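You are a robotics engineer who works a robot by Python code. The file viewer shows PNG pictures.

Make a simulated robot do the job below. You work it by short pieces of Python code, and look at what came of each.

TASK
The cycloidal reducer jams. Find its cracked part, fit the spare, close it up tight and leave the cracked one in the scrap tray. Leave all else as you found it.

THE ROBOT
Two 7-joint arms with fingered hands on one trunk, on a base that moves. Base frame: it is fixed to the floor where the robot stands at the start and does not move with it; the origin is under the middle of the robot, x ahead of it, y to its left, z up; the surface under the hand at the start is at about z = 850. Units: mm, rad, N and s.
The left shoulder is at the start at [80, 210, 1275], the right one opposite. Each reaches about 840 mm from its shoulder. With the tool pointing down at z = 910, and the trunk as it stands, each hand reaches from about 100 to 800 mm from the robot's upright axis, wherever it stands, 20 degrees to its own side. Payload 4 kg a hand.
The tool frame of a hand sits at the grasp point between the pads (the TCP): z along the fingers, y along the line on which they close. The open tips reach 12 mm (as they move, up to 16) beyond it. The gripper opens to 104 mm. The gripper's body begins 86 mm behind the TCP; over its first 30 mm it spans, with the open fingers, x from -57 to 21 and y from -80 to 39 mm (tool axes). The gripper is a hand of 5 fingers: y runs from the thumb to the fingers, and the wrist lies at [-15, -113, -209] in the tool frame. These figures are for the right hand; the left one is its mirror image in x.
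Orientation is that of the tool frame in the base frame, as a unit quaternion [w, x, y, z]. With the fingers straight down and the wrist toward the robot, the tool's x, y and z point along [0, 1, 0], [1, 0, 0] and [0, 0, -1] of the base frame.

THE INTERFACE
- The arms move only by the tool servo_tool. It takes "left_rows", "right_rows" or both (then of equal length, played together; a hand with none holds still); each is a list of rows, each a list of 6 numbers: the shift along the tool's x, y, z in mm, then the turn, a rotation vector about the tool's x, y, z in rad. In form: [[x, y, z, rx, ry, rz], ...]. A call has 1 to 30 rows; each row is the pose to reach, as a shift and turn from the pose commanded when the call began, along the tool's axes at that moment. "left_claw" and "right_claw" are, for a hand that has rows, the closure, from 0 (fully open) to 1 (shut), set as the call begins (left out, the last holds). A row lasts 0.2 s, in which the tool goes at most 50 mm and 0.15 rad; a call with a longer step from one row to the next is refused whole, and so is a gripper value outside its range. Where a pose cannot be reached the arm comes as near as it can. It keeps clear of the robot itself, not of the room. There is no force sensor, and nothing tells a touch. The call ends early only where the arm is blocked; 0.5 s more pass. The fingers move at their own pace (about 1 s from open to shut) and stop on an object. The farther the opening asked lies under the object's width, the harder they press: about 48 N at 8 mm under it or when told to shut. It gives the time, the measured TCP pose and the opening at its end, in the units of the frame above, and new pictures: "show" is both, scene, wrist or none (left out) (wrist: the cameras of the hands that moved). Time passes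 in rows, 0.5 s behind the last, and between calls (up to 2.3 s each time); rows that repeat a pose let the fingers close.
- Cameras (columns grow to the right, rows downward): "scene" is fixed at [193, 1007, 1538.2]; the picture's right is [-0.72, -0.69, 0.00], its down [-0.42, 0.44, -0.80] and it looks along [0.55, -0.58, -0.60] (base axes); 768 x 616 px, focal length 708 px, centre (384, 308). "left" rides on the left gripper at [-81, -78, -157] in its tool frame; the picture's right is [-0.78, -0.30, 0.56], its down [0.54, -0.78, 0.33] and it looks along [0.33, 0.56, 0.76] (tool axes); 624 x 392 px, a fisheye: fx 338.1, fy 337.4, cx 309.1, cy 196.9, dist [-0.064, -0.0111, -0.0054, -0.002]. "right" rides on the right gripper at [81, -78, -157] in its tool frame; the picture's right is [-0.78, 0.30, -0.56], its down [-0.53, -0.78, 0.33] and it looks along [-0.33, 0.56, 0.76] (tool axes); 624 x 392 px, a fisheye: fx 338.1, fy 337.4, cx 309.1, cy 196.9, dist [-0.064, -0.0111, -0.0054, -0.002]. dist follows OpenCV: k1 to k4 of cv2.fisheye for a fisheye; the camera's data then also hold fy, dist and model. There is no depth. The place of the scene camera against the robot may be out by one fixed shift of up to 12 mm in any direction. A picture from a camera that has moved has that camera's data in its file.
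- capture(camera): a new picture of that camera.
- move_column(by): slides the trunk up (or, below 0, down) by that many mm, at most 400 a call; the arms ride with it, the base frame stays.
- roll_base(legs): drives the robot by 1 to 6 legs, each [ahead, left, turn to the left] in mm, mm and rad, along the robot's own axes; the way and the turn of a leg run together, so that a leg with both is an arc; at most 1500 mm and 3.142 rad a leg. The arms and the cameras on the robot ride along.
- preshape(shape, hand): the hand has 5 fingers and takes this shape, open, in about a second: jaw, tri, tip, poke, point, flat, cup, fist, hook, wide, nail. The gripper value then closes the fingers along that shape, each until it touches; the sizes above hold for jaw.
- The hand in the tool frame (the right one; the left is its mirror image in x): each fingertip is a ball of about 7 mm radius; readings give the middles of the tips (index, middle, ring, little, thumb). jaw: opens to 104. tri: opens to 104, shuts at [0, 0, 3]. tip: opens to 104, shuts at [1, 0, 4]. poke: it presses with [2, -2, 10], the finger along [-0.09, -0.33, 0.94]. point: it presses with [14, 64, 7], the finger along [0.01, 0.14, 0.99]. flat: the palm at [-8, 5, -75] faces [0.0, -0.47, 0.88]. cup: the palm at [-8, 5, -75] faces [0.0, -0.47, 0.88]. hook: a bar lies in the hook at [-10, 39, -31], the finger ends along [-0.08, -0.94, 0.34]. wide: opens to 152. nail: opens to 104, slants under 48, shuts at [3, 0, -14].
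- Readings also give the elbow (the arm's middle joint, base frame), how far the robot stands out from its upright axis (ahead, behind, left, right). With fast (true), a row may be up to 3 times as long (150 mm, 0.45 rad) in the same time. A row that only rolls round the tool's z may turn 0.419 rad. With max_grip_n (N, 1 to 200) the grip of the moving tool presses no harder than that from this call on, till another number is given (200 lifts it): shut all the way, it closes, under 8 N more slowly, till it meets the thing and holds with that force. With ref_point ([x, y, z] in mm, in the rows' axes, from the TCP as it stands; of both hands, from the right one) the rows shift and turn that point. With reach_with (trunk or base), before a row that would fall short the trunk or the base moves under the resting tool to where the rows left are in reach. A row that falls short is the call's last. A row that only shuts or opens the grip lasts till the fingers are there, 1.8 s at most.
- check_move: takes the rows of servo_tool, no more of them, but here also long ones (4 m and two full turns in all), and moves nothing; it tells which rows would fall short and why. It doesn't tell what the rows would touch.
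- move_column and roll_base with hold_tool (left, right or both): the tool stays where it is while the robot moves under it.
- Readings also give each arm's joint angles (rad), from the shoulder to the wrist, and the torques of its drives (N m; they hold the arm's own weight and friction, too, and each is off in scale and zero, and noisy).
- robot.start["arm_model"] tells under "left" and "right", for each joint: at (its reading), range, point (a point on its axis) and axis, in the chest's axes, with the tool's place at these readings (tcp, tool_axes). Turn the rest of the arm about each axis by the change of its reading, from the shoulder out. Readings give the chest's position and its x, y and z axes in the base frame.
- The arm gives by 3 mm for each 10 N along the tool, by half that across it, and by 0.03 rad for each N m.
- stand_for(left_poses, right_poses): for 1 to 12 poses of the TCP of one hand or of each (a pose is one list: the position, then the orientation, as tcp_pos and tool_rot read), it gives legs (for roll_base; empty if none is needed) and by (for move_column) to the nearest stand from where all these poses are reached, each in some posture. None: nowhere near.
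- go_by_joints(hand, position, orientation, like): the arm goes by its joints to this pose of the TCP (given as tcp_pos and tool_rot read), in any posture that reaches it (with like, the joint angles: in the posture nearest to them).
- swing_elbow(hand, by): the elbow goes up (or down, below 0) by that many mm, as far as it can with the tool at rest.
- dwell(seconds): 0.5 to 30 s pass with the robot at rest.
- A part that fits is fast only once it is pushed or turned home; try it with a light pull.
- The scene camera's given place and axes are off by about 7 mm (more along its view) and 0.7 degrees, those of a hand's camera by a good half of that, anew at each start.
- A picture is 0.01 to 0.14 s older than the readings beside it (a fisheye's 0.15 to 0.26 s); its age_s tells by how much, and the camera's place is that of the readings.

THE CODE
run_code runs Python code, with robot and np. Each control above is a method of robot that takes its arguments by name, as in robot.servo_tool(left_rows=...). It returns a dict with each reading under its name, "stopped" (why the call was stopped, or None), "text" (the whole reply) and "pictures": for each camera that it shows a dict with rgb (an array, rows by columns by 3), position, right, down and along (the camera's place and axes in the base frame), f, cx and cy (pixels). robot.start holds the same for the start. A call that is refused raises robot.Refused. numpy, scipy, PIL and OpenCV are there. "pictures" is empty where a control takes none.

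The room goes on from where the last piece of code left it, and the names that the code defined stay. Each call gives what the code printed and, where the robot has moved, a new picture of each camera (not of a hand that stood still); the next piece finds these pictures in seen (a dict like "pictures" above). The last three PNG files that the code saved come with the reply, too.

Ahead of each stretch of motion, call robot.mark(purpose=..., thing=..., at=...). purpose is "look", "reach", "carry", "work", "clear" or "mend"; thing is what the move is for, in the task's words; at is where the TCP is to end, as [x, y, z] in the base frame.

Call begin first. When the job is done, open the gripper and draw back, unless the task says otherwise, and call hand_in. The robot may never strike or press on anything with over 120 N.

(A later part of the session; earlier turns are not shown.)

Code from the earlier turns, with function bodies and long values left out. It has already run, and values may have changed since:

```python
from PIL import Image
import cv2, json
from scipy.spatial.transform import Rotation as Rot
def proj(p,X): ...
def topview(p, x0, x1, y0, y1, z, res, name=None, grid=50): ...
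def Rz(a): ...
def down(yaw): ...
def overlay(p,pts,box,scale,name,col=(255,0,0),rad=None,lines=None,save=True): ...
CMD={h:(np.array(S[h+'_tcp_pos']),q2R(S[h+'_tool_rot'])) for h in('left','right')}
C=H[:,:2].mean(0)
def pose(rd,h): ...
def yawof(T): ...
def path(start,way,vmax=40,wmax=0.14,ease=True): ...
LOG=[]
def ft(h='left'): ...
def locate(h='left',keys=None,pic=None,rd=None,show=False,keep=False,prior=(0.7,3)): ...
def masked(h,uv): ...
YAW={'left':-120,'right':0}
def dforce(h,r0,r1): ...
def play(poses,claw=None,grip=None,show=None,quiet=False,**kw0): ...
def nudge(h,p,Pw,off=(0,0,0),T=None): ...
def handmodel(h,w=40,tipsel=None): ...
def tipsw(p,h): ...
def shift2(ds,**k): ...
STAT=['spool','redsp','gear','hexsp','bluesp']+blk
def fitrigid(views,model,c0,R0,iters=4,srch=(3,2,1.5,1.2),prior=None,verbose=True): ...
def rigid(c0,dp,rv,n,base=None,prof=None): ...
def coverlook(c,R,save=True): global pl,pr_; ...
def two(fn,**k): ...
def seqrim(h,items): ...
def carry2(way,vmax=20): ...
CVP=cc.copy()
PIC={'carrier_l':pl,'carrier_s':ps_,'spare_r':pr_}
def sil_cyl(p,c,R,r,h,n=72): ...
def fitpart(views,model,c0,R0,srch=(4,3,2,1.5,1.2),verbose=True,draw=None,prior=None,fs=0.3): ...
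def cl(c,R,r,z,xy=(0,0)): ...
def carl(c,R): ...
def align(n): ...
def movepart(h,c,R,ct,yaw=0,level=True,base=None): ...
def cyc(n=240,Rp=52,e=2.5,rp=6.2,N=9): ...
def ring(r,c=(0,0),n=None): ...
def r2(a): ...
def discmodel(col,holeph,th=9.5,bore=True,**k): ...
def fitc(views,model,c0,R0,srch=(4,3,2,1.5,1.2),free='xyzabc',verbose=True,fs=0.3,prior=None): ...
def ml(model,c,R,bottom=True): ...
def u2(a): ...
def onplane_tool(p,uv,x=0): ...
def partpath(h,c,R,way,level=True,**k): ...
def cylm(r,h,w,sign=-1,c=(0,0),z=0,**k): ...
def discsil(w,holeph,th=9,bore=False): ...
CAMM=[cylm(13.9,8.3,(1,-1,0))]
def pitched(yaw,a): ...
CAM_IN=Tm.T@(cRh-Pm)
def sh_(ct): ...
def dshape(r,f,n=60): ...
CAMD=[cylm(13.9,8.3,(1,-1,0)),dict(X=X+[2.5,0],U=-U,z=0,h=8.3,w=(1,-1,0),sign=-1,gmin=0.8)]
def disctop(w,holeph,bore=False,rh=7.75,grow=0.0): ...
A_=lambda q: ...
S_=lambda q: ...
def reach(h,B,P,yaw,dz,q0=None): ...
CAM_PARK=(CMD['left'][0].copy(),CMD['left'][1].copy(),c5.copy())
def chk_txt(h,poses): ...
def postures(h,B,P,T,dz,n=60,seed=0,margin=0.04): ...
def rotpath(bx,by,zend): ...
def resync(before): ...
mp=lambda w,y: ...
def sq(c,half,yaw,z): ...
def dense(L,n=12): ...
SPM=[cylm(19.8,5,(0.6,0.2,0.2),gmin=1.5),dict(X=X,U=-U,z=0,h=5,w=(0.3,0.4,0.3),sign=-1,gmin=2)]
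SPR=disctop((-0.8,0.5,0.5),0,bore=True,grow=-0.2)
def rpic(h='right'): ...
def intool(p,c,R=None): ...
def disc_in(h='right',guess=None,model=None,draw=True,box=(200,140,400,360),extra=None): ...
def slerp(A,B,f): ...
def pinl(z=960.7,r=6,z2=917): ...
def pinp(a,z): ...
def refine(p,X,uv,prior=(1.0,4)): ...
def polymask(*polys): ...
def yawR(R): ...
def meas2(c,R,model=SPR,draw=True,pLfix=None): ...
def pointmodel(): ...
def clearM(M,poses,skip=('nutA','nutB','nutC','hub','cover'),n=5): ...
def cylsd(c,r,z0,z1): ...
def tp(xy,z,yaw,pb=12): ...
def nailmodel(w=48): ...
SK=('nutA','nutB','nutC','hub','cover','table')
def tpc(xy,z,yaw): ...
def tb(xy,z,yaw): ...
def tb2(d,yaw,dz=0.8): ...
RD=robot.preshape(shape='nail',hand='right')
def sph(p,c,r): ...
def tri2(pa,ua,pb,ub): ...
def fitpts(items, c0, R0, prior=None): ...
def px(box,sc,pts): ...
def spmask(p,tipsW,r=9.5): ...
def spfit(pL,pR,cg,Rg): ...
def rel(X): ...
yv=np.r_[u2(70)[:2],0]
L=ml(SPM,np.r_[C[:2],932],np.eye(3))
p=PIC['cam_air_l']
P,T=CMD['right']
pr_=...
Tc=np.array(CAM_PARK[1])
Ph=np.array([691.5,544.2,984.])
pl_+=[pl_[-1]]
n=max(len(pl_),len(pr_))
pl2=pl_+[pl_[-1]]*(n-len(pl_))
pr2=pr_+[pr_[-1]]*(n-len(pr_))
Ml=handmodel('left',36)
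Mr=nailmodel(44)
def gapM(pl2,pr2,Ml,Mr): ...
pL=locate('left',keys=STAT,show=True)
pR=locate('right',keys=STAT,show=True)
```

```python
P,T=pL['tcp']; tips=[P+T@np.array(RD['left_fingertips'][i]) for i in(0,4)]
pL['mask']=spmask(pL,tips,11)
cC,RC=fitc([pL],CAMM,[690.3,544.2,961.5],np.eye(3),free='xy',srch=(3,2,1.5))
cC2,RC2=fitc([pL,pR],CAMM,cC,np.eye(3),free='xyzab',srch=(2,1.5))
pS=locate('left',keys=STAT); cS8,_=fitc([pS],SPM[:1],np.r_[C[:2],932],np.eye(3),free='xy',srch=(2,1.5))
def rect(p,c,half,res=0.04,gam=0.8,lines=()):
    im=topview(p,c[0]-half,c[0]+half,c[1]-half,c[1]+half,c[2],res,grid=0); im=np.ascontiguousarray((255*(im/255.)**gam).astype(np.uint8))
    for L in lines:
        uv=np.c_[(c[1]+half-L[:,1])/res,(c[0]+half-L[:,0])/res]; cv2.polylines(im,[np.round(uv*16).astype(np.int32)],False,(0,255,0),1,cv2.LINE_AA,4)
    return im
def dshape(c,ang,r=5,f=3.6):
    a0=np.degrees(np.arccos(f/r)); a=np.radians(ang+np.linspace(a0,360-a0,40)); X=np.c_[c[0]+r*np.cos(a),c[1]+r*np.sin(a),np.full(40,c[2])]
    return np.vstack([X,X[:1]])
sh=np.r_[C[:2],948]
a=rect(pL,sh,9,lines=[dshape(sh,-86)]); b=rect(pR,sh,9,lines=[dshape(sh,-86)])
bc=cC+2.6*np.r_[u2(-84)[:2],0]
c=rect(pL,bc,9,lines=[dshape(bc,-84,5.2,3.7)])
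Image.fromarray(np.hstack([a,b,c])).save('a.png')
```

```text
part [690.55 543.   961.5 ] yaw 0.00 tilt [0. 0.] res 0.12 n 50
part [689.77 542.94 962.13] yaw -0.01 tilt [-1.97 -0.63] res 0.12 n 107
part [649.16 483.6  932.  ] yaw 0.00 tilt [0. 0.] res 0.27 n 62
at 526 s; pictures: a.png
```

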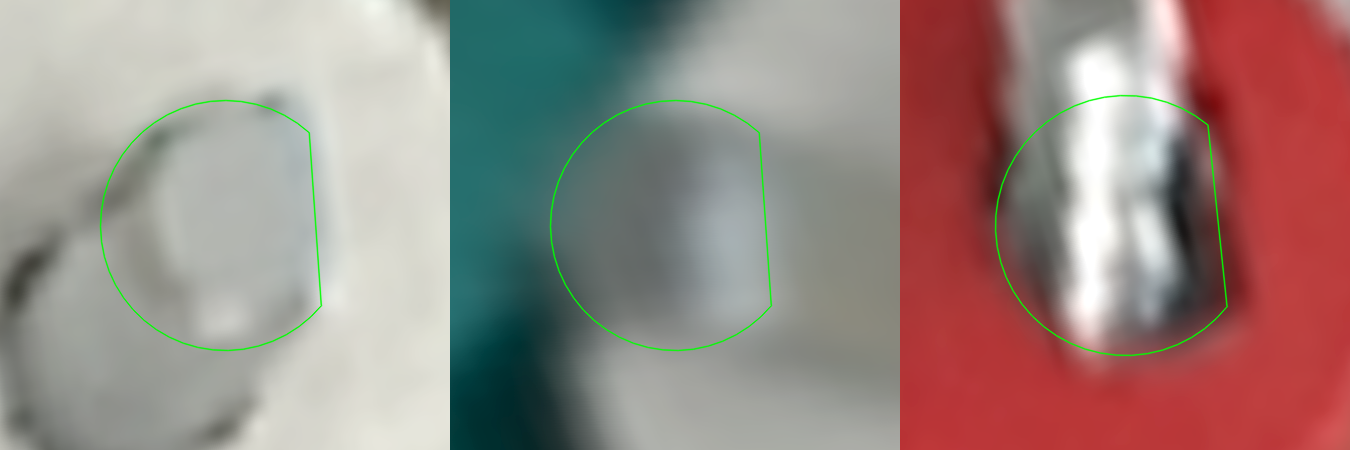

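```python
cC=np.array([690.3,543.1,961.8])
Pg,Tg=nudge('left',pL,cC,off=CAM_IN,T=Tc)
Pg=Pg+[0.3,0.6,0.8]
P,T=CMD['left']
r=play({'left':[(Pg+[0,0,16],Tg),(Pg+[0,0,7],Tg),(Pg+[0,0,2],Tg),(Pg,Tg)]})
pL=locate('left',keys=STAT,show=True); P,T=pL['tcp']; tips=[P+T@np.array(RD['left_fingertips'][i]) for i in(0,4)]
pL['mask']=spmask(pL,tips,10)
c_,_=fitc([pL],CAMM,cC,np.eye(3),free='xy',srch=(3,2,1.5)); print(intool(pL,c_)); ft('left')
overlay(pL,None,(260,190,380,320),8,'a.png',lines=ml(CAMM,c_,np.eye(3)))
```

```text
t527.1 left tcp[692.5 545.8 963.8] yaw-45.8 err[-0.13 -1.67  2.99] rot(mrad)[ 1. -0.  5.] w32.4 elbow[ 363.  499. 1105.] stopped:None
loc 4 feat, res 0.31 dv [-0.5 -0.5 -0.5  0.9 -1.7  2.7] tcp [691.74 545.85 964.25] yaw -45.9 z [ 0.03 -0.04 -1.  ]
part [689.83 543.48 961.8 ] yaw 0.00 tilt [0. 0.] res 0.14 n 54
[-3.01  0.25  2.49]
[[0.4, 24.8, 4.0], [9.1, -3.9, -46.2], [24.7, -5.8, -56.2], [36.5, -8.1, -62.4], [0.6, -26.2, 2.6]] q [1.255, 0.461, -0.724, 1.374, 0.979, -1.546, -1.299] tau [-0.21, 12.46, 1.46, 5.91, 1.11, 0.3, 0.0]
at 527 s; pictures: scene, left, a.png
```

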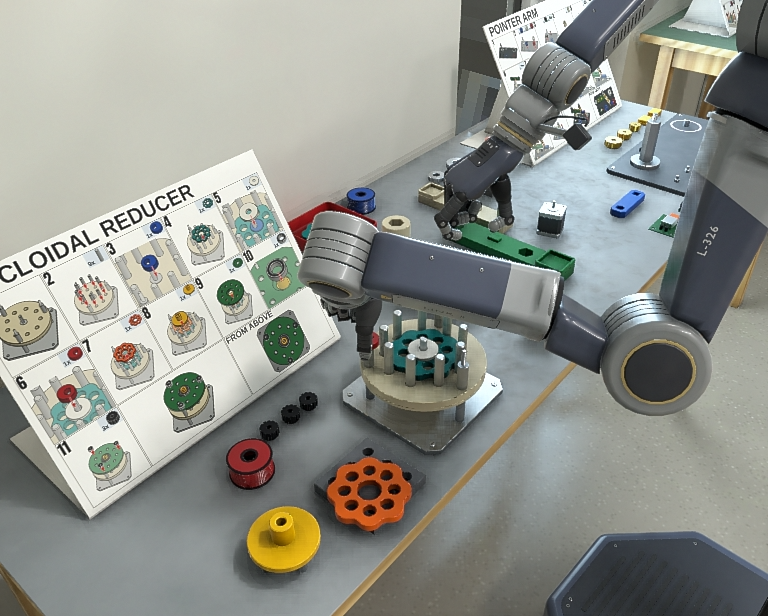

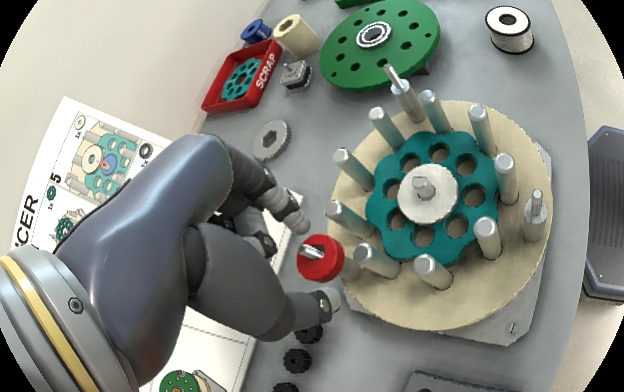

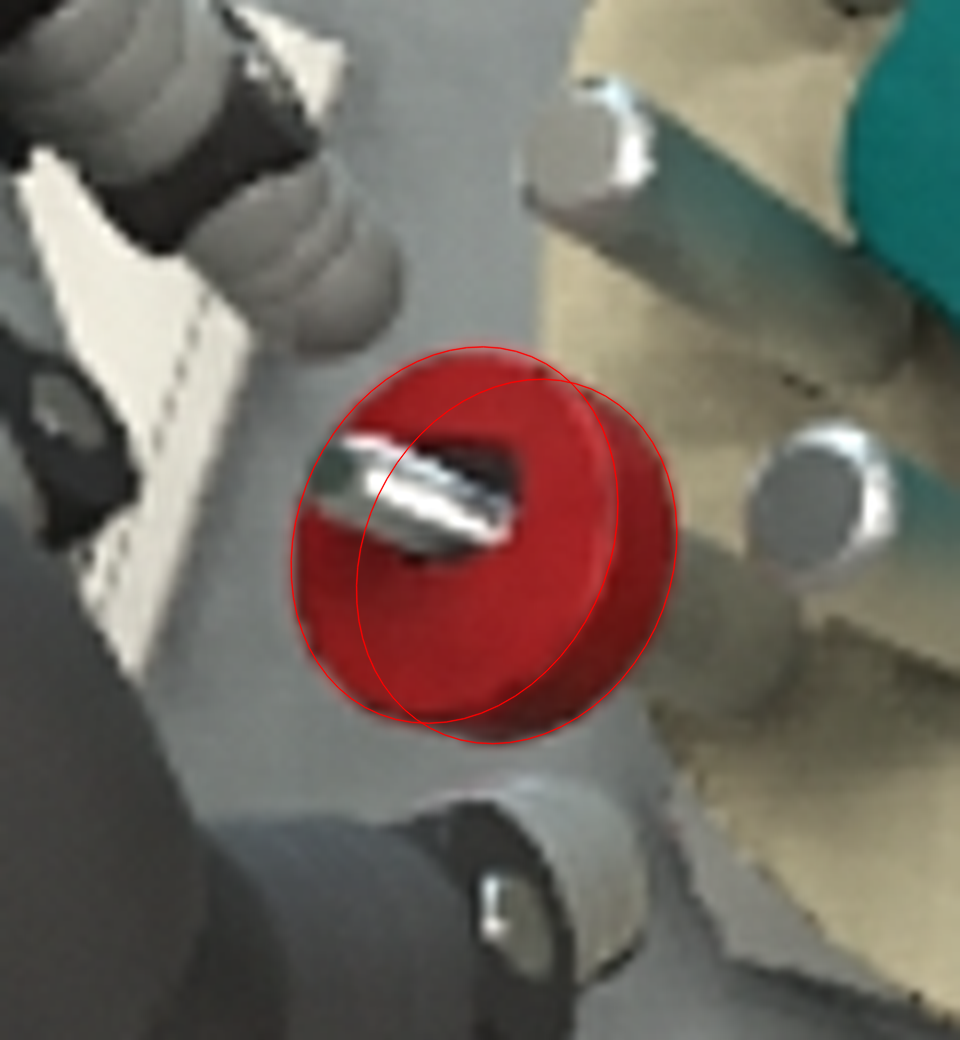

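```python
P,T=CMD['left']; Tm=pL['tcp'][1]
P2=P+Tm@np.array([-2.9,0.3,1.0])
r=play({'left':[(P2,T)]*7},claw=1,grip=6)
pL=locate('left',keys=STAT,show=True); P,T=pL['tcp']; tips=[P+T@np.array(RD['left_fingertips'][i]) for i in(0,4)]
pL['mask']=spmask(pL,tips,9.5)
c_,_=fitc([pL],CAMM,c_,np.eye(3),free='xy',srch=(3,2,1.5)); print(intool(pL,c_)); ft('left')
overlay(pL,None,(260,190,380,320),8,'a.png',lines=ml(CAMM,c_,np.eye(3)))
```

```text
t529.0 left tcp[690.2 544.4 962.8] yaw-45.8 err[-0.59 -0.8   2.95] rot(mrad)[ 4. -2.  5.] w20.0 elbow[ 358.  495. 1102.] stopped:None
loc 3 feat, res 0.08 dv [-0.7  0.1  0.2  1.  -2.6  0.9] tcp [689.8  543.79 962.64] yaw -45.9 z [ 0.03 -0.04 -1.  ]
part [690.39 543.49 961.8 ] yaw 0.00 tilt [0. 0.] res 0.08 n 35
[0.22 0.59 0.87]
[[0.1, 18.4, 4.5], [8.1, -2.9, -57.8], [25.9, -5.9, -63.2], [36.2, -6.6, -69.0], [-0.4, -20.0, 3.1]] q [1.258, 0.45, -0.726, 1.384, 0.972, -1.546, -1.299] tau [-0.23, 12.45, 1.28, 6.02, 1.25, 0.22, 0.05]
at 529 s; pictures: scene, left, a.png
```

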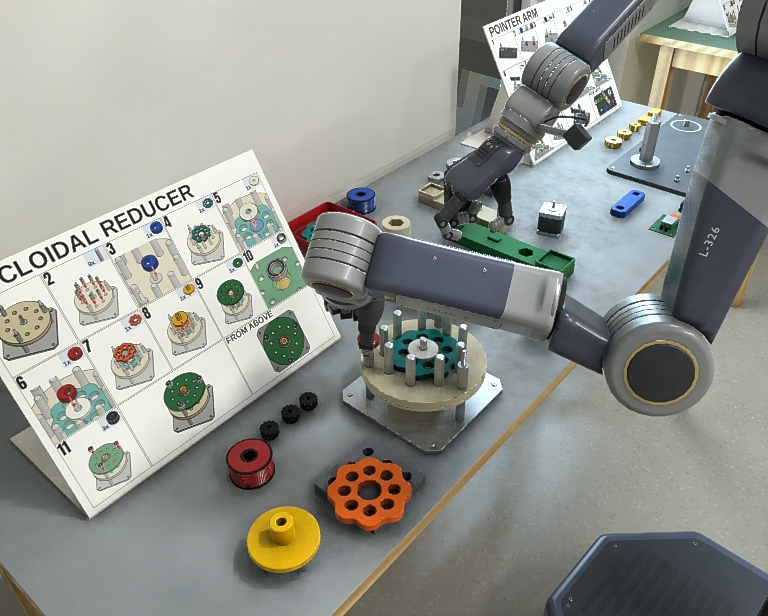

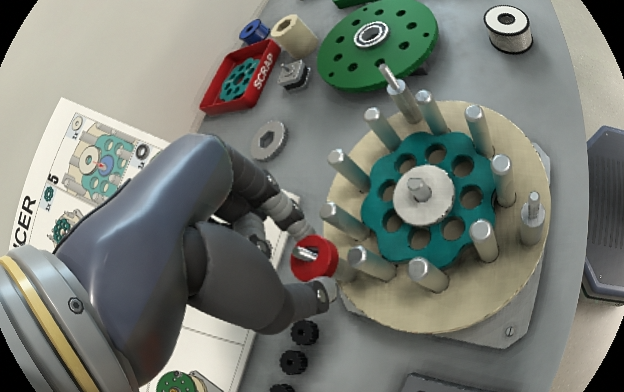

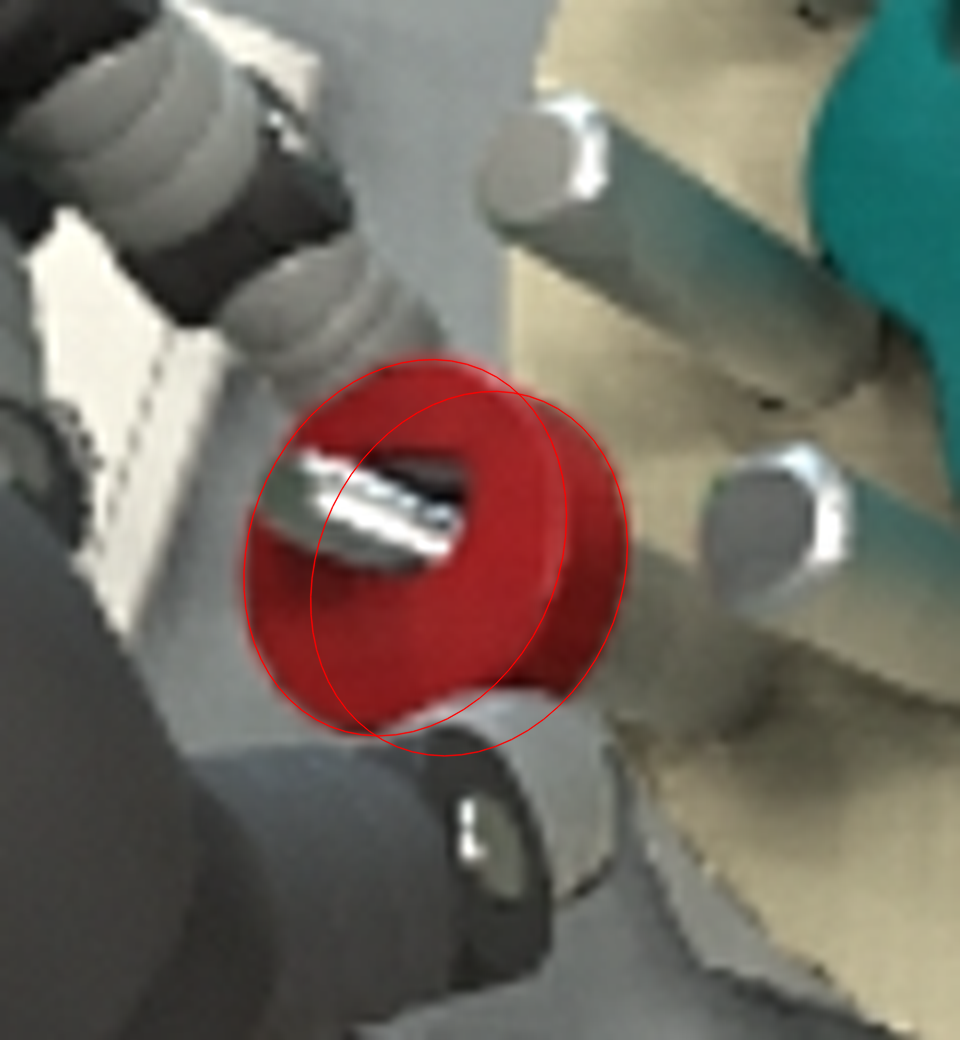

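```python
robot.mark(purpose='carry',thing='red cam',at=[648.5,487.0,943.0])
P,T=CMD['left']; CAM_C=np.array([648.05,487.0])
d=np.r_[CAM_C,962.5]-c_
ps_=[(P+[0,0,z],T) for z in(3,10,19,27)]
ps_+=path(ps_[-1],[(P+d*[0.85,0.85,0]+[0,0,24],T),(P+d+[0,0,12],T),(P+d,T)],vmax=18,ease=False)
r=play({'left':ps_+[ps_[-1]]})
ft('left')
pL=locate('left',keys=STAT,show=True); pR=locate('right',keys=STAT,show=True); P,T=pL['tcp']; tips=[P+T@np.array(RD['left_fingertips'][i]) for i in(0,4)]
pL['mask']=spmask(pL,tips,9.5); pR['mask']=spmask(pR,tips,9)
c_,R_=fitc([pL,pR],CAMM,P+T@[0.2,0.6,0.9],np.eye(3),free='xyzab',srch=(3,2,1.5,1.2)); print(intool(pL,c_))
overlay(pL,None,(270,210,380,310),10,'a.png',lines=ml(CAMM,c_,R_)+[dshape(sh,-86)])
overlay(pR,None,(170,20,270,120),10,'b.png',lines=ml(CAMM,c_,R_)+[dshape(sh,-86)])
```

```text
t531.3 left tcp[647.8 487.8 962.4] yaw-45.8 err[-0.65 -0.91  1.85] rot(mrad)[ 4. -2.  5.] w20.6 elbow[ 330.  423. 1082.] stopped:None
[[0.1, 18.4, 4.5], [7.4, -2.2, -58.6], [24.8, -4.6, -65.3], [36.2, -4.7, -70.8], [-1.3, -20.4, 3.4]] q [1.361, 0.192, -0.744, 1.651, 0.82, -1.635, -1.302] tau [-0.47, 8.36, 0.67, 6.03, 1.22, 0.23, 0.1]
loc 3 feat, res 0.16 dv [-1.8 -0.1 -0.3  0.2 -4.5 -0.6] tcp [646.39 486.63 962.66] yaw -45.8 z [ 0.03 -0.04 -1.  ]
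loc 6 feat, res 0.36 dv [-0.5  0.3 -0.1 -3.4  1.8 -0.2] tcp [702.47 317.19 999.19] yaw 66.0 z [-0.01  0.01 -1.  ]
part [645.3  486.06 964.36] yaw 0.07 tilt [-2.37  2.27] res 0.11 n 83
[-1.19 -0.26 -1.7 ]
at 531 s; pictures: scene, left, a.png, b.png
```

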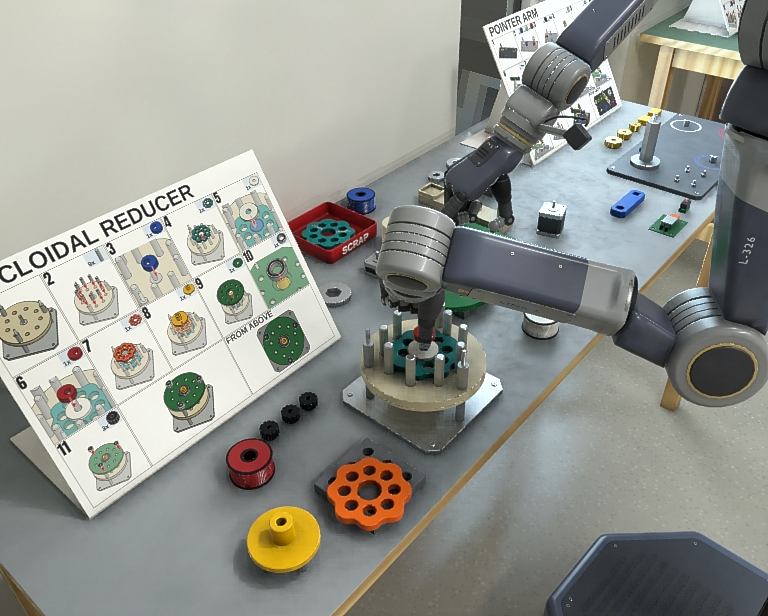

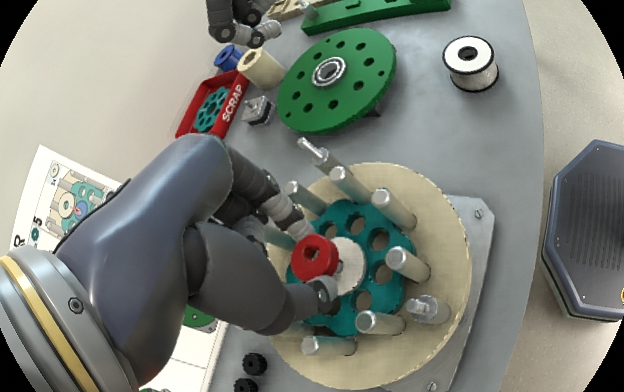

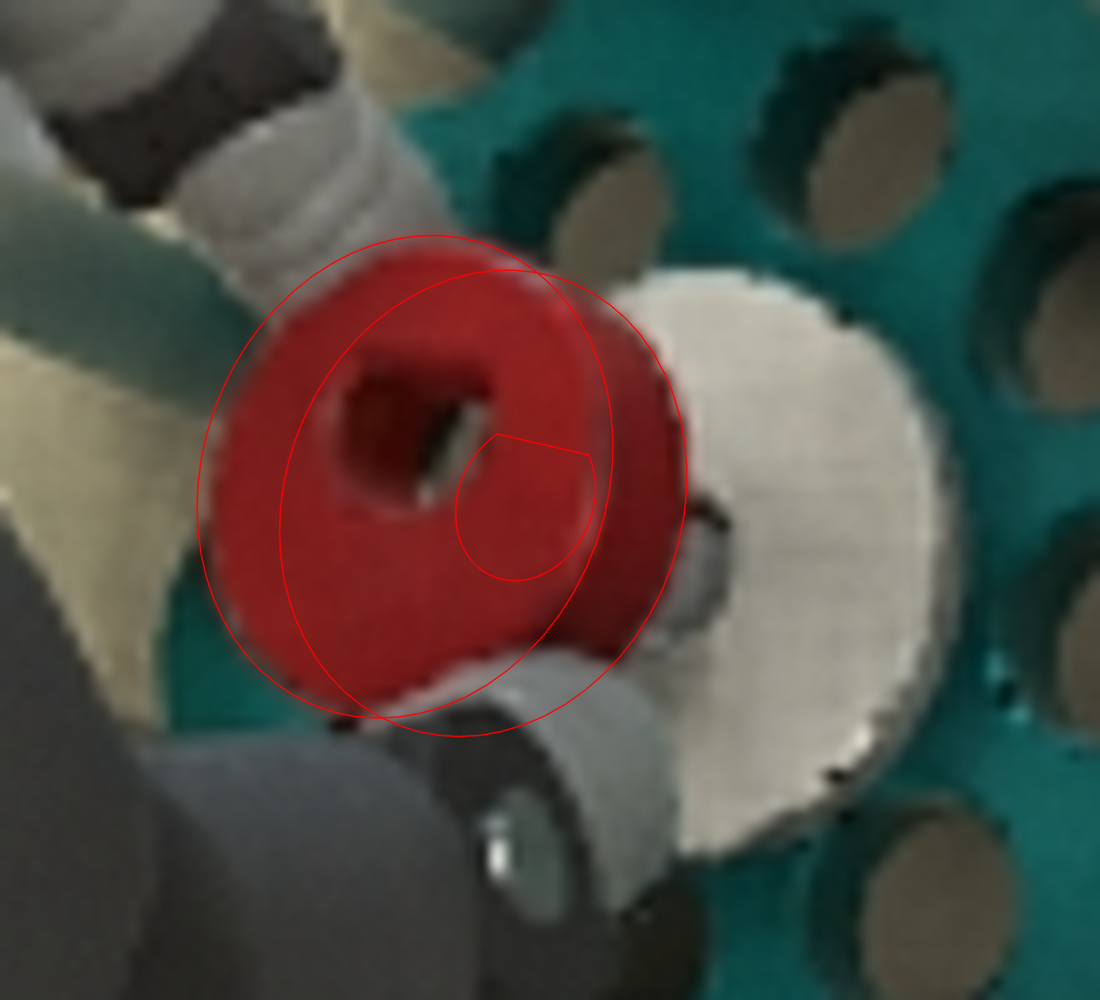

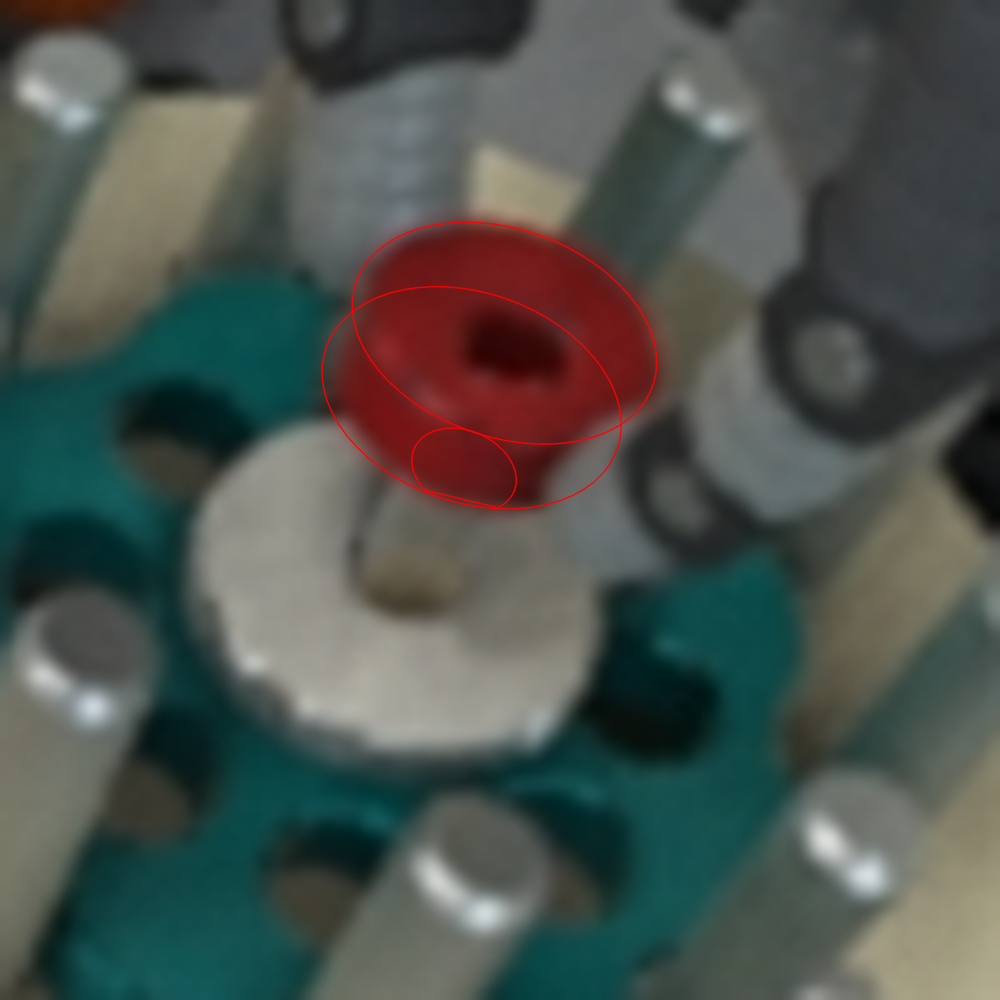

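```python
def placed(model,c,R,**kw):
    out=[]
    for m in model:
        q=dict(m); q['X']=m['X']@R[:2,:2].T+np.array(c[:2])-C[:2]; q['U']=m['U']@R[:2,:2].T; q['z']=m['z']+c[2]-930; q.update(kw); out.append(q)
    return out
def ring(r,n,inward=False,**kw):
    a=np.linspace(0,2*np.pi,n,endpoint=False); U=np.c_[np.cos(a),np.sin(a)]
    return dict(X=r*U,U=-U if inward else U,**kw)
I3=np.eye(3)
TES=(np.array([648.15,481.75,925.3]),Rz(49.6))
M_TEAL=placed(SPR[:9] if len(SPR[-1]['X'])>24 and np.abs(SPR[-1]['X']).max()<15 else SPR,*TES)
print([(len(m['X']),np.abs(m['X']).max().round(1),m['w'],m['sign']) for m in SPR])
M_CREAM=placed([ring(82.8,140,z=0,h=8,w=(1,0,-1),sign=-1,gmin=0.5,side='far')],np.r_[C[:2],917],I3)
M_COV=placed([ring(82.8,90,z=0,h=0,w=(-0.5,1,-0.5),sign=-1,gmin=0.8,side='far')],CVP,I3)
for k in range(9): M_COV+=placed([ring(6.3,10,True,z=0,h=0,w=(0,1,0),sign=-1,gmin=1,side='far')],np.array(CVP)+np.r_[52*u2(-46.14+1.7+40*k)[:2],0],I3)
O930=np.r_[C[:2],930.]
def locred(h,models,p=None,verbose=True,mask=None,pw=(0.6,3)):
    p=dict(p or rpic(h)); p['mask']=(lambda u: masked(h,u) or (mask(u) if mask else False))
    o=np.array(p['position']); tcp=p['tcp'][0]
    def prior(c,R): return np.r_[(c+R@(tcp-O930)-tcp)/1.5*0.6,Rot.from_matrix(R).as_rotvec()*1000/4*0.6]
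    c,R=fitc([p],sum(models,[]),O930,I3,srch=(3,2,1.5,1.2),verbose=False,prior=prior)
    n=[sum(len(ob[2]) for ob in fitc.ob)]
    inv=lambda X:O930+R.T@(np.array(X)-c)
    q=dict(p); q['position']=inv(o)
    for k in('right','down','along'): q[k]=R.T@np.array(p[k])
    q['tcp']=(inv(tcp),R.T@p['tcp'][1]); q.pop('mask')
    if verbose: print(h,'shift at axis',(inv(O930)-O930).round(2),'rot',(Rot.from_matrix(R.T).as_rotvec()*1000).round(1),'n',n,'tcp',q['tcp'][0].round(2))
    return q
pL=locred('left',[M_TEAL,M_CREAM,M_COV]); pR=locred('right',[M_TEAL,M_CREAM,M_COV])
LL=ml(M_TEAL+M_CREAM+M_COV,O930,I3,bottom=False)+pinl(z2=0)
overlay(pL,None,(250,10,500,392),3.4,'a.png',lines=LL)
overlay(pR,None,(100,0,330,200),5,'b.png',lines=LL)
```

```text
[(240, np.float64(45.6), (-0.8, 0.5, 0.5), -1), (24, np.float64(36.2), (-0.8, 0.5, 0.5), -1), (24, np.float64(27.9), (-0.8, 0.5, 0.5), -1), (24, np.float64(36.2), (-0.8, 0.5, 0.5), -1), (24, np.float64(27.9), (-0.8, 0.5, 0.5), -1), (24, np.float64(36.2), (-0.8, 0.5, 0.5), -1), (24, np.float64(27.9), (-0.8, 0.5, 0.5), -1), (24, np.float64(36.2), (-0.8, 0.5, 0.5), -1), (24, np.float64(27.9), (-0.8, 0.5, 0.5), -1), (43, np.float64(14.5), (-0.8, 0.5, 0.5), -1)]
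left shift at axis [-1.64 -1.63  2.04] rot [1.8 7.6 4.2] n [379] tcp [646.39 486.12 964.44]
right shift at axis [ 0.81 -0.98  2.26] rot [7.2 0.7 4.2] n [280] tcp [ 703.46  315.85 1000.11]
at 531 s; pictures: a.png, b.png
```

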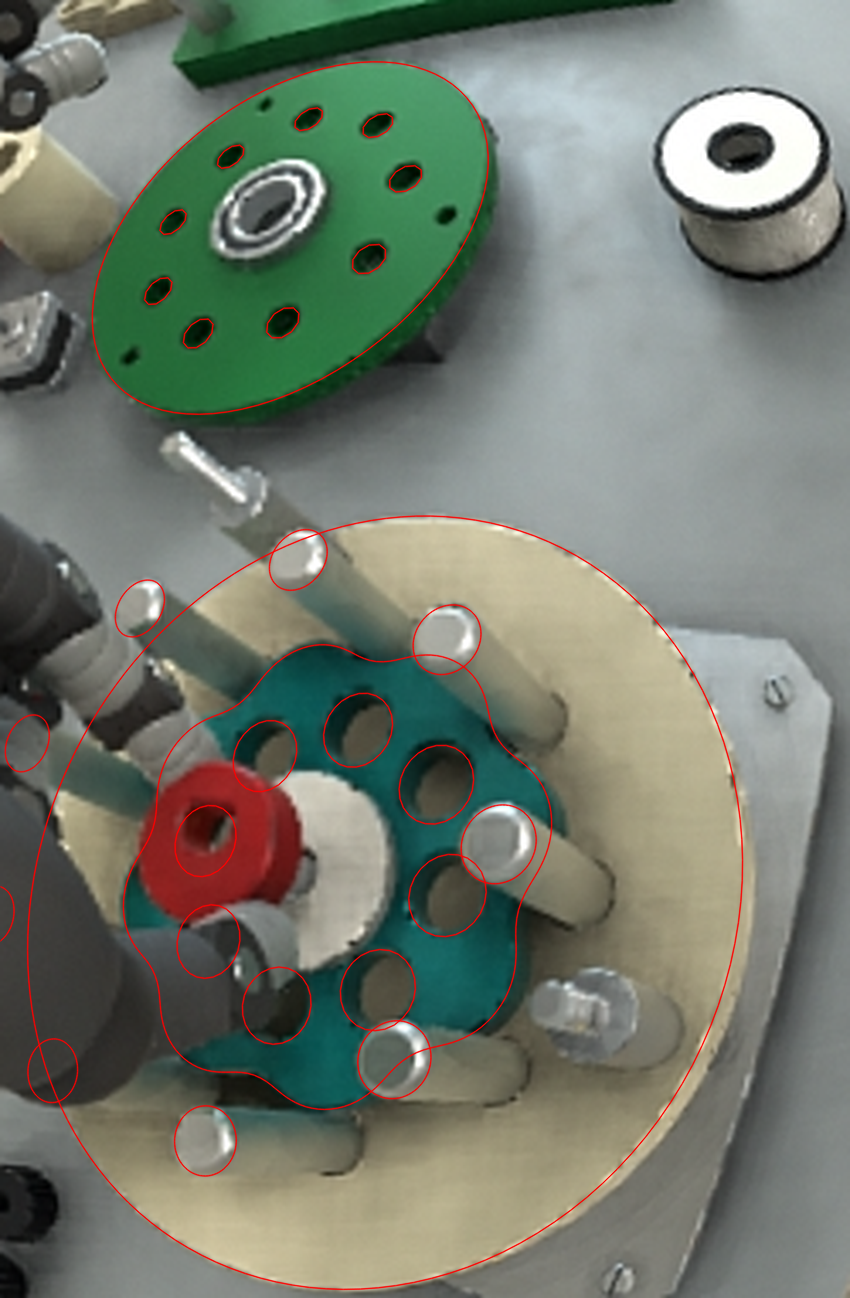

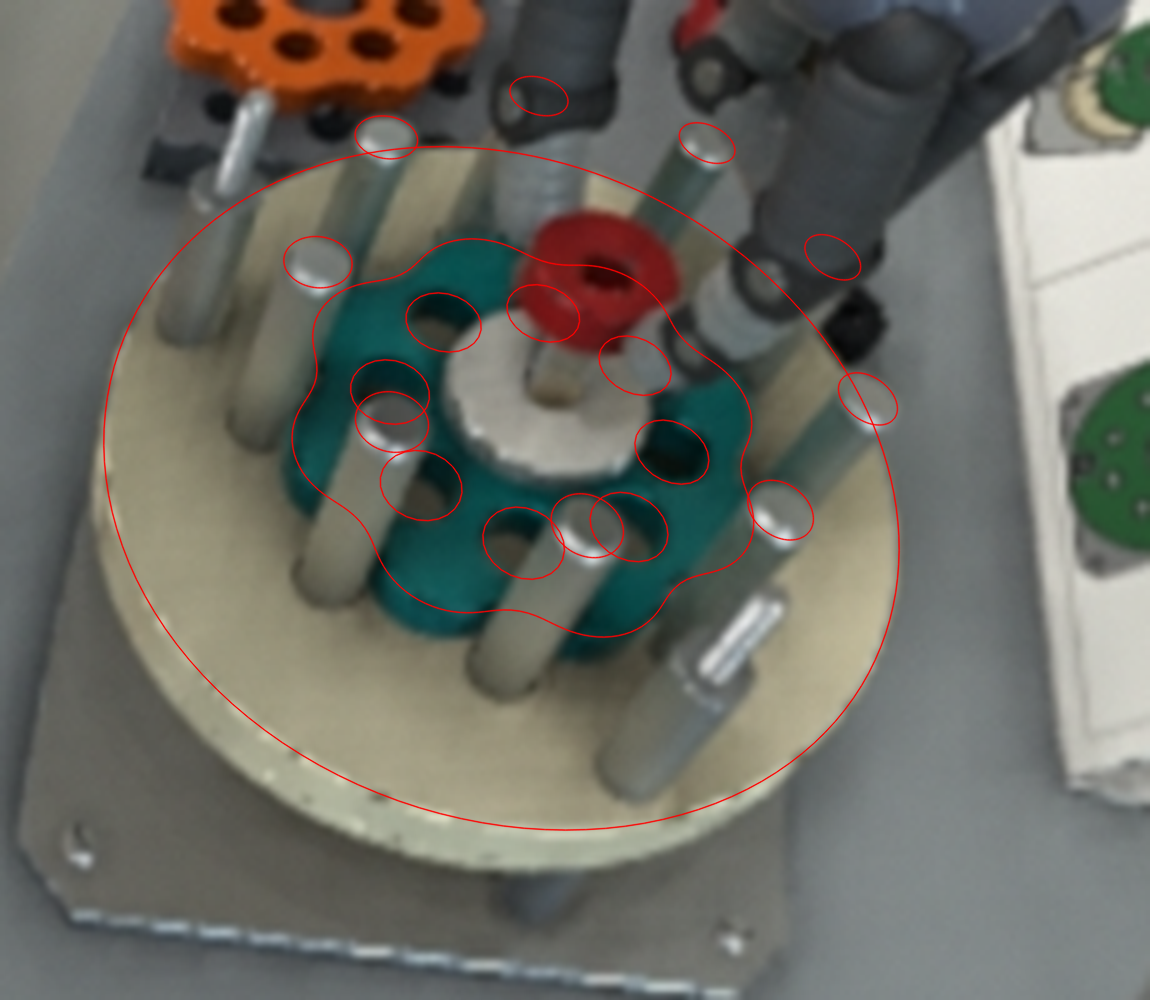

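```python
def pinmos(p,angs,half=14,sc=9):
    out=[]
    for a in angs:
        c=pinp(a,960.7); u,v=np.round(proj(p,c)[0]).astype(int)
        out.append(overlay(p,None,(u-half,v-half,u+half,v+half),sc,'x',lines=[cl(c,I3,4.9,0),cl(c-[0,0,1.1],I3,6,0)],save=False,col=(255,0,0)))
    return np.hstack(out)
Image.fromarray(np.vstack([pinmos(pL,[-46.14,-86.14,-126.14,-166.14,153.86,113.86]),pinmos(pR,[-46.14,-86.14,-126.14,-166.14,153.86,73.86])])).save('a.png')
def camfit(pL,pR,c0,R0,free='xyzab',model=CAMM):
    P,T=pL['tcp']; tips=[P+T@np.array(RD['left_fingertips'][i]) for i in(0,4)]
    pL['mask']=spmask(pL,tips,8.5); pR['mask']=spmask(pR,tips,8)
    c,R=fitc([pL,pR],model,c0,R0,free=free,srch=(2.5,2,1.5,1.2)); print('in tool',intool(pL,c).round(2)); return c,R
c_,R_=camfit(pL,pR,pL['tcp'][0]+pL['tcp'][1]@[0.2,0.6,0.9],I3)
print(CAMD[1]['X'][::6].round(1).tolist())
for y0 in(-86,-80,-74): c3,R3=fitc([pL],CAMD,c_,R_@Rz(y0-yawR(R_)),free='c',srch=(1.5,1.2,1.0))
overlay(pL,None,(280,220,370,300),12,'b.png',lines=ml(CAMD,c3,R3,bottom=False)+[dshape(sh,-86)])
```

```text
part [645.98 485.57 964.98] yaw 0.03 tilt [-1.32  1.25] res 0.10 n 88
in tool [-0.68  0.13 -0.53]
[[6.2, 3.7], [4.1, 5.0], [1.6, 5.1], [-0.6, 4.1], [-2.2, 2.2], [-2.7, -0.2], [-2.0, -2.6], [-0.3, -4.4], [2.0, -5.2], [4.5, -4.8], [6.2, -3.1], [6.2, 0.3]]
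part [645.98 485.57 964.98] yaw -84.59 tilt [-1.35  1.21] res 0.10 n 98
part [645.98 485.57 964.98] yaw -83.47 tilt [-1.24  1.32] res 0.09 n 98
part [645.98 485.57 964.98] yaw -82.15 tilt [-1.13  1.42] res 0.09 n 100
at 531 s; pictures: a.png, b.png
```

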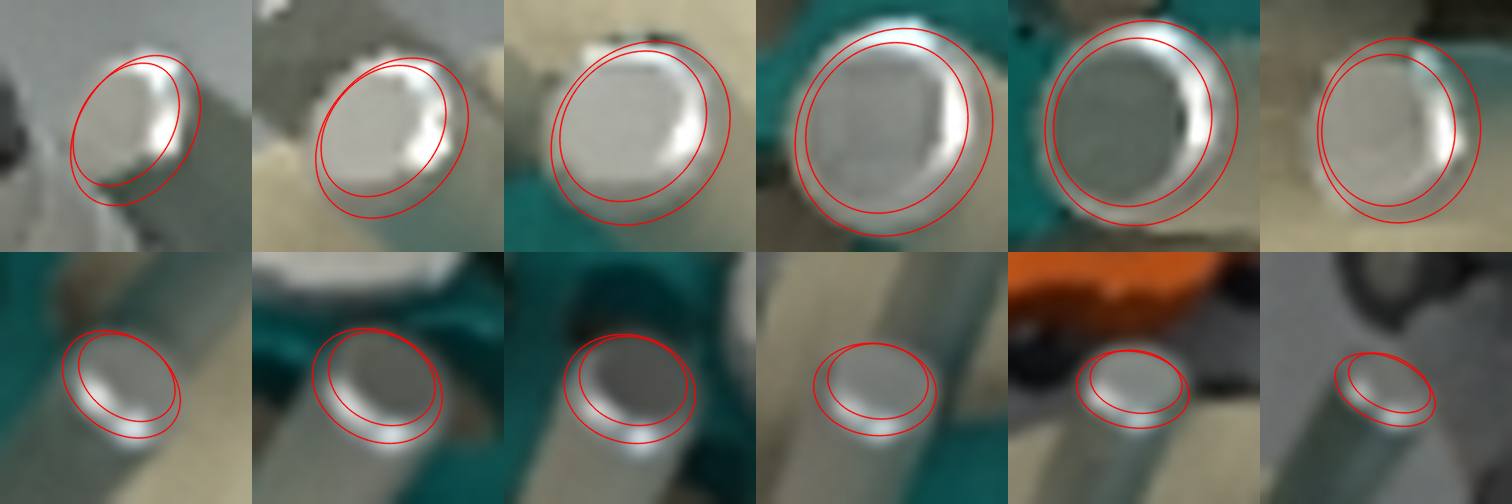

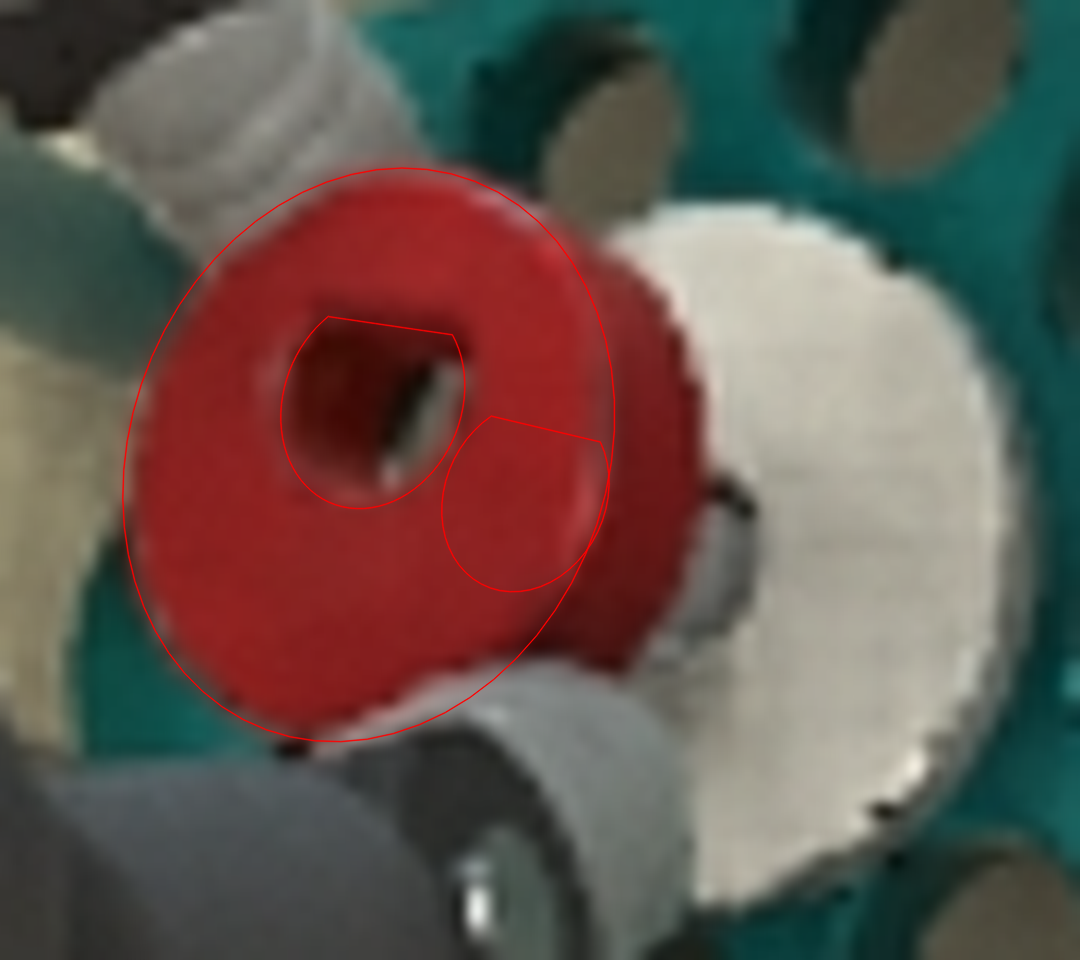

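```python
P,T=CMD['left']; d=np.r_[CAM_C,959.3]-c_; print(d)
r=play({'left':[(P+d*[1,1,0.5],T),(P+d,T),(P+d,T)]})
pL=locred('left',[M_TEAL,M_CREAM,M_COV]); pR=locred('right',[M_TEAL,M_CREAM,M_COV])
c_,R_=camfit(pL,pR,c_+d,R_); R_=R_@Rz(-85-yawR(R_))
a=overlay(pL,None,(280,220,370,300),9,'x',lines=ml(CAMD,c_,R_)+[dshape(sh,-86)],save=False)
b=overlay(pR,None,(180,30,270,110),9,'x',lines=ml(CAMD,c_,R_)+[dshape(sh,-86)],save=False)
Image.fromarray(np.hstack([a,b])).save('a.png')
Image.fromarray(np.vstack([pinmos(pL,[-46.14,-86.14,-126.14,-166.14,153.86,113.86]),pinmos(pR,[-46.14,-86.14,-126.14,-166.14,153.86,73.86])])).save('b.png')
```

```text
[ 2.07  1.43 -5.68]
t531.9 left tcp[650.6 488.6 957.8] yaw-45.8 err[ 0.09 -1.54  2.94] rot(mrad)[ 4. -2.  5.] w20.6 elbow[ 334.  425. 1081.] stopped:None
left shift at axis [-2.04 -0.04  2.02] rot [2.8 6.  3.5] n [378] tcp [648.71 488.49 959.81]
right shift at axis [ 1.03 -0.89  2.22] rot [5.9 2.2 4.1] n [280] tcp [ 703.67  316.13 1000.22]
part [648.69 488.01 959.56] yaw 0.03 tilt [-0.19  1.69] res 0.06 n 88
in tool [-0.35  0.31  0.27]
at 532 s; pictures: scene, left, a.png, b.png
```

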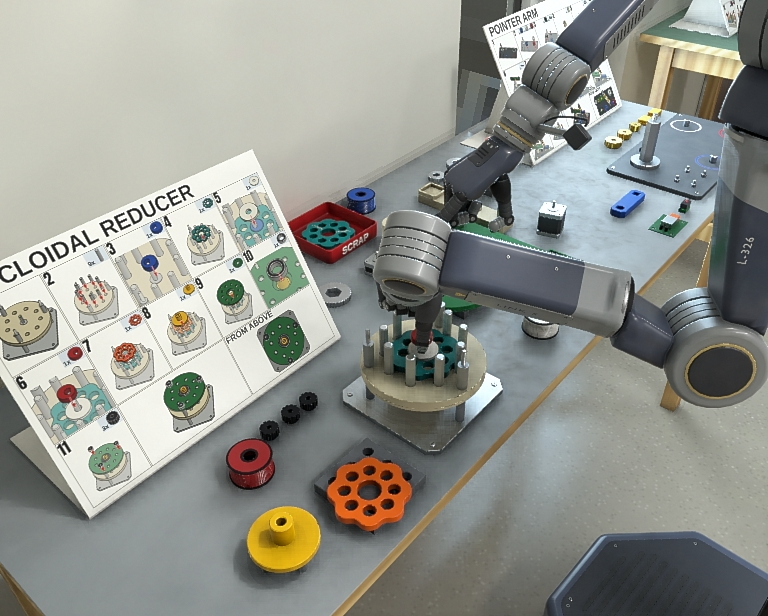

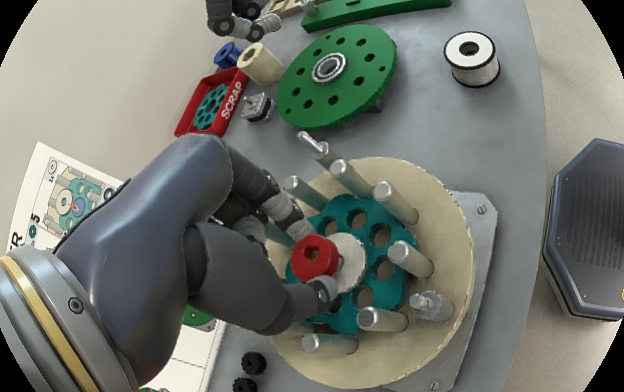

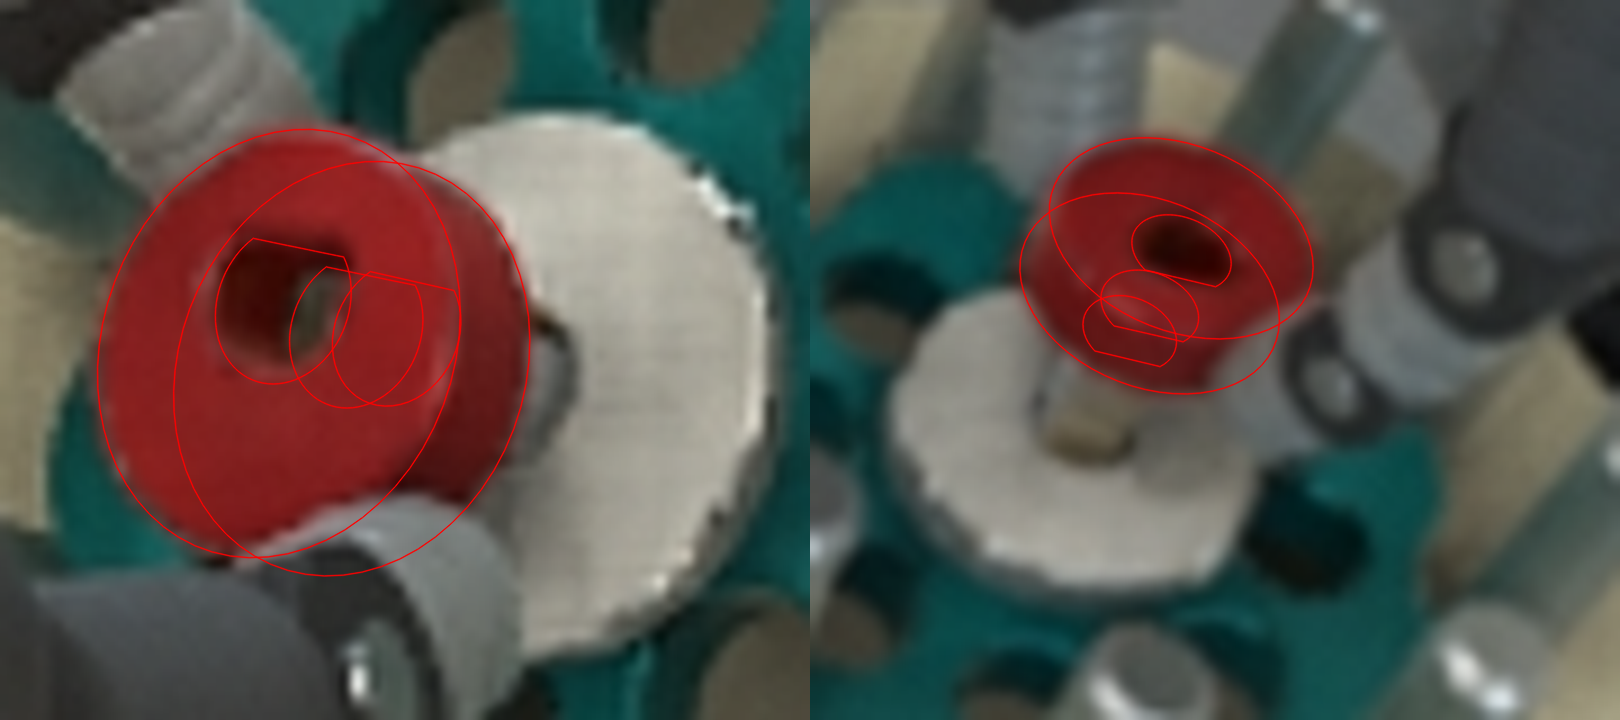

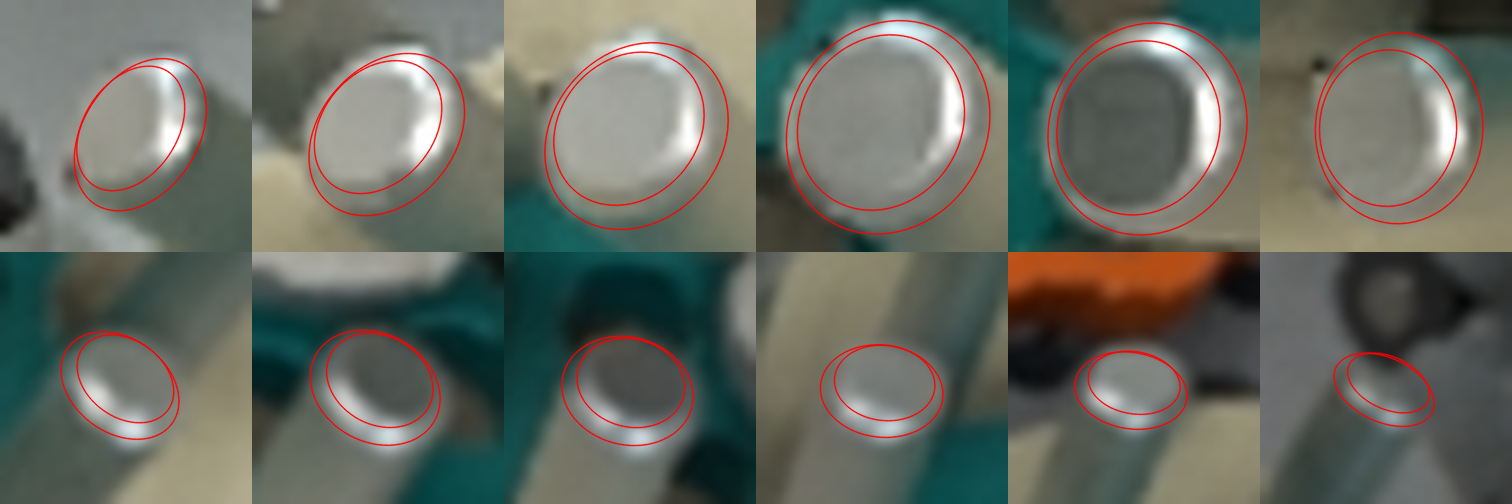

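```python
P,T=CMD['left']; r0=RD; d=np.array([-0.6,-0.8,0])
r=play({'left':[(P+d-[0,0,z],T) for z in (1,2.5,4.5,6.5,6.5)]})
ft('left'); print(dforce('left',r0,r))
pL=locred('left',[M_TEAL,M_CREAM,M_COV]); pR=locred('right',[M_TEAL,M_CREAM,M_COV])
c_,R_=camfit(pL,pR,c_+d-[0,0,6],R_); R_=R_@Rz(-85-yawR(R_))
def campics(lines=None):
    a=overlay(pL,None,(280,220,370,300),9,'x',lines=lines,save=False)
    b=overlay(pR,None,(180,30,270,110),9,'x',lines=lines,save=False)
    Image.fromarray(np.hstack([a,b])).save('a.png')
campics(ml(CAMD,c_,R_,bottom=False))
```

```text
t533.3 left tcp[648.4 487.1 951.3] yaw-45.8 err[-1.51 -2.24  2.94] rot(mrad)[ 4. -2.  5.] w21.0 elbow[ 331.  423. 1079.] stopped:None
[[0.1, 18.4, 4.5], [7.4, -2.2, -58.6], [24.8, -4.6, -65.3], [36.2, -4.7, -70.8], [-0.4, -20.3, 2.6]] q [1.36, 0.183, -0.742, 1.62, 0.813, -1.611, -1.33] tau [-0.2, 5.79, 0.27, 5.1, 0.8, 0.06, 0.03]
[-0.32 -1.   -3.67]
left shift at axis [-1.    0.71  2.81] rot [2.4 5.4 3.3] n [368] tcp [647.51 487.76 954.12]
right shift at axis [ 0.91 -0.78  2.41] rot [6.3 0.4 2.9] n [259] tcp [ 703.22  316.05 1000.24]
part [647.2  487.76 955.87] yaw -85.19 tilt [-4.01  4.46] res 0.12 n 85
in tool [-0.22 -0.14 -1.76]
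at 533 s; pictures: scene, left, a.png
```

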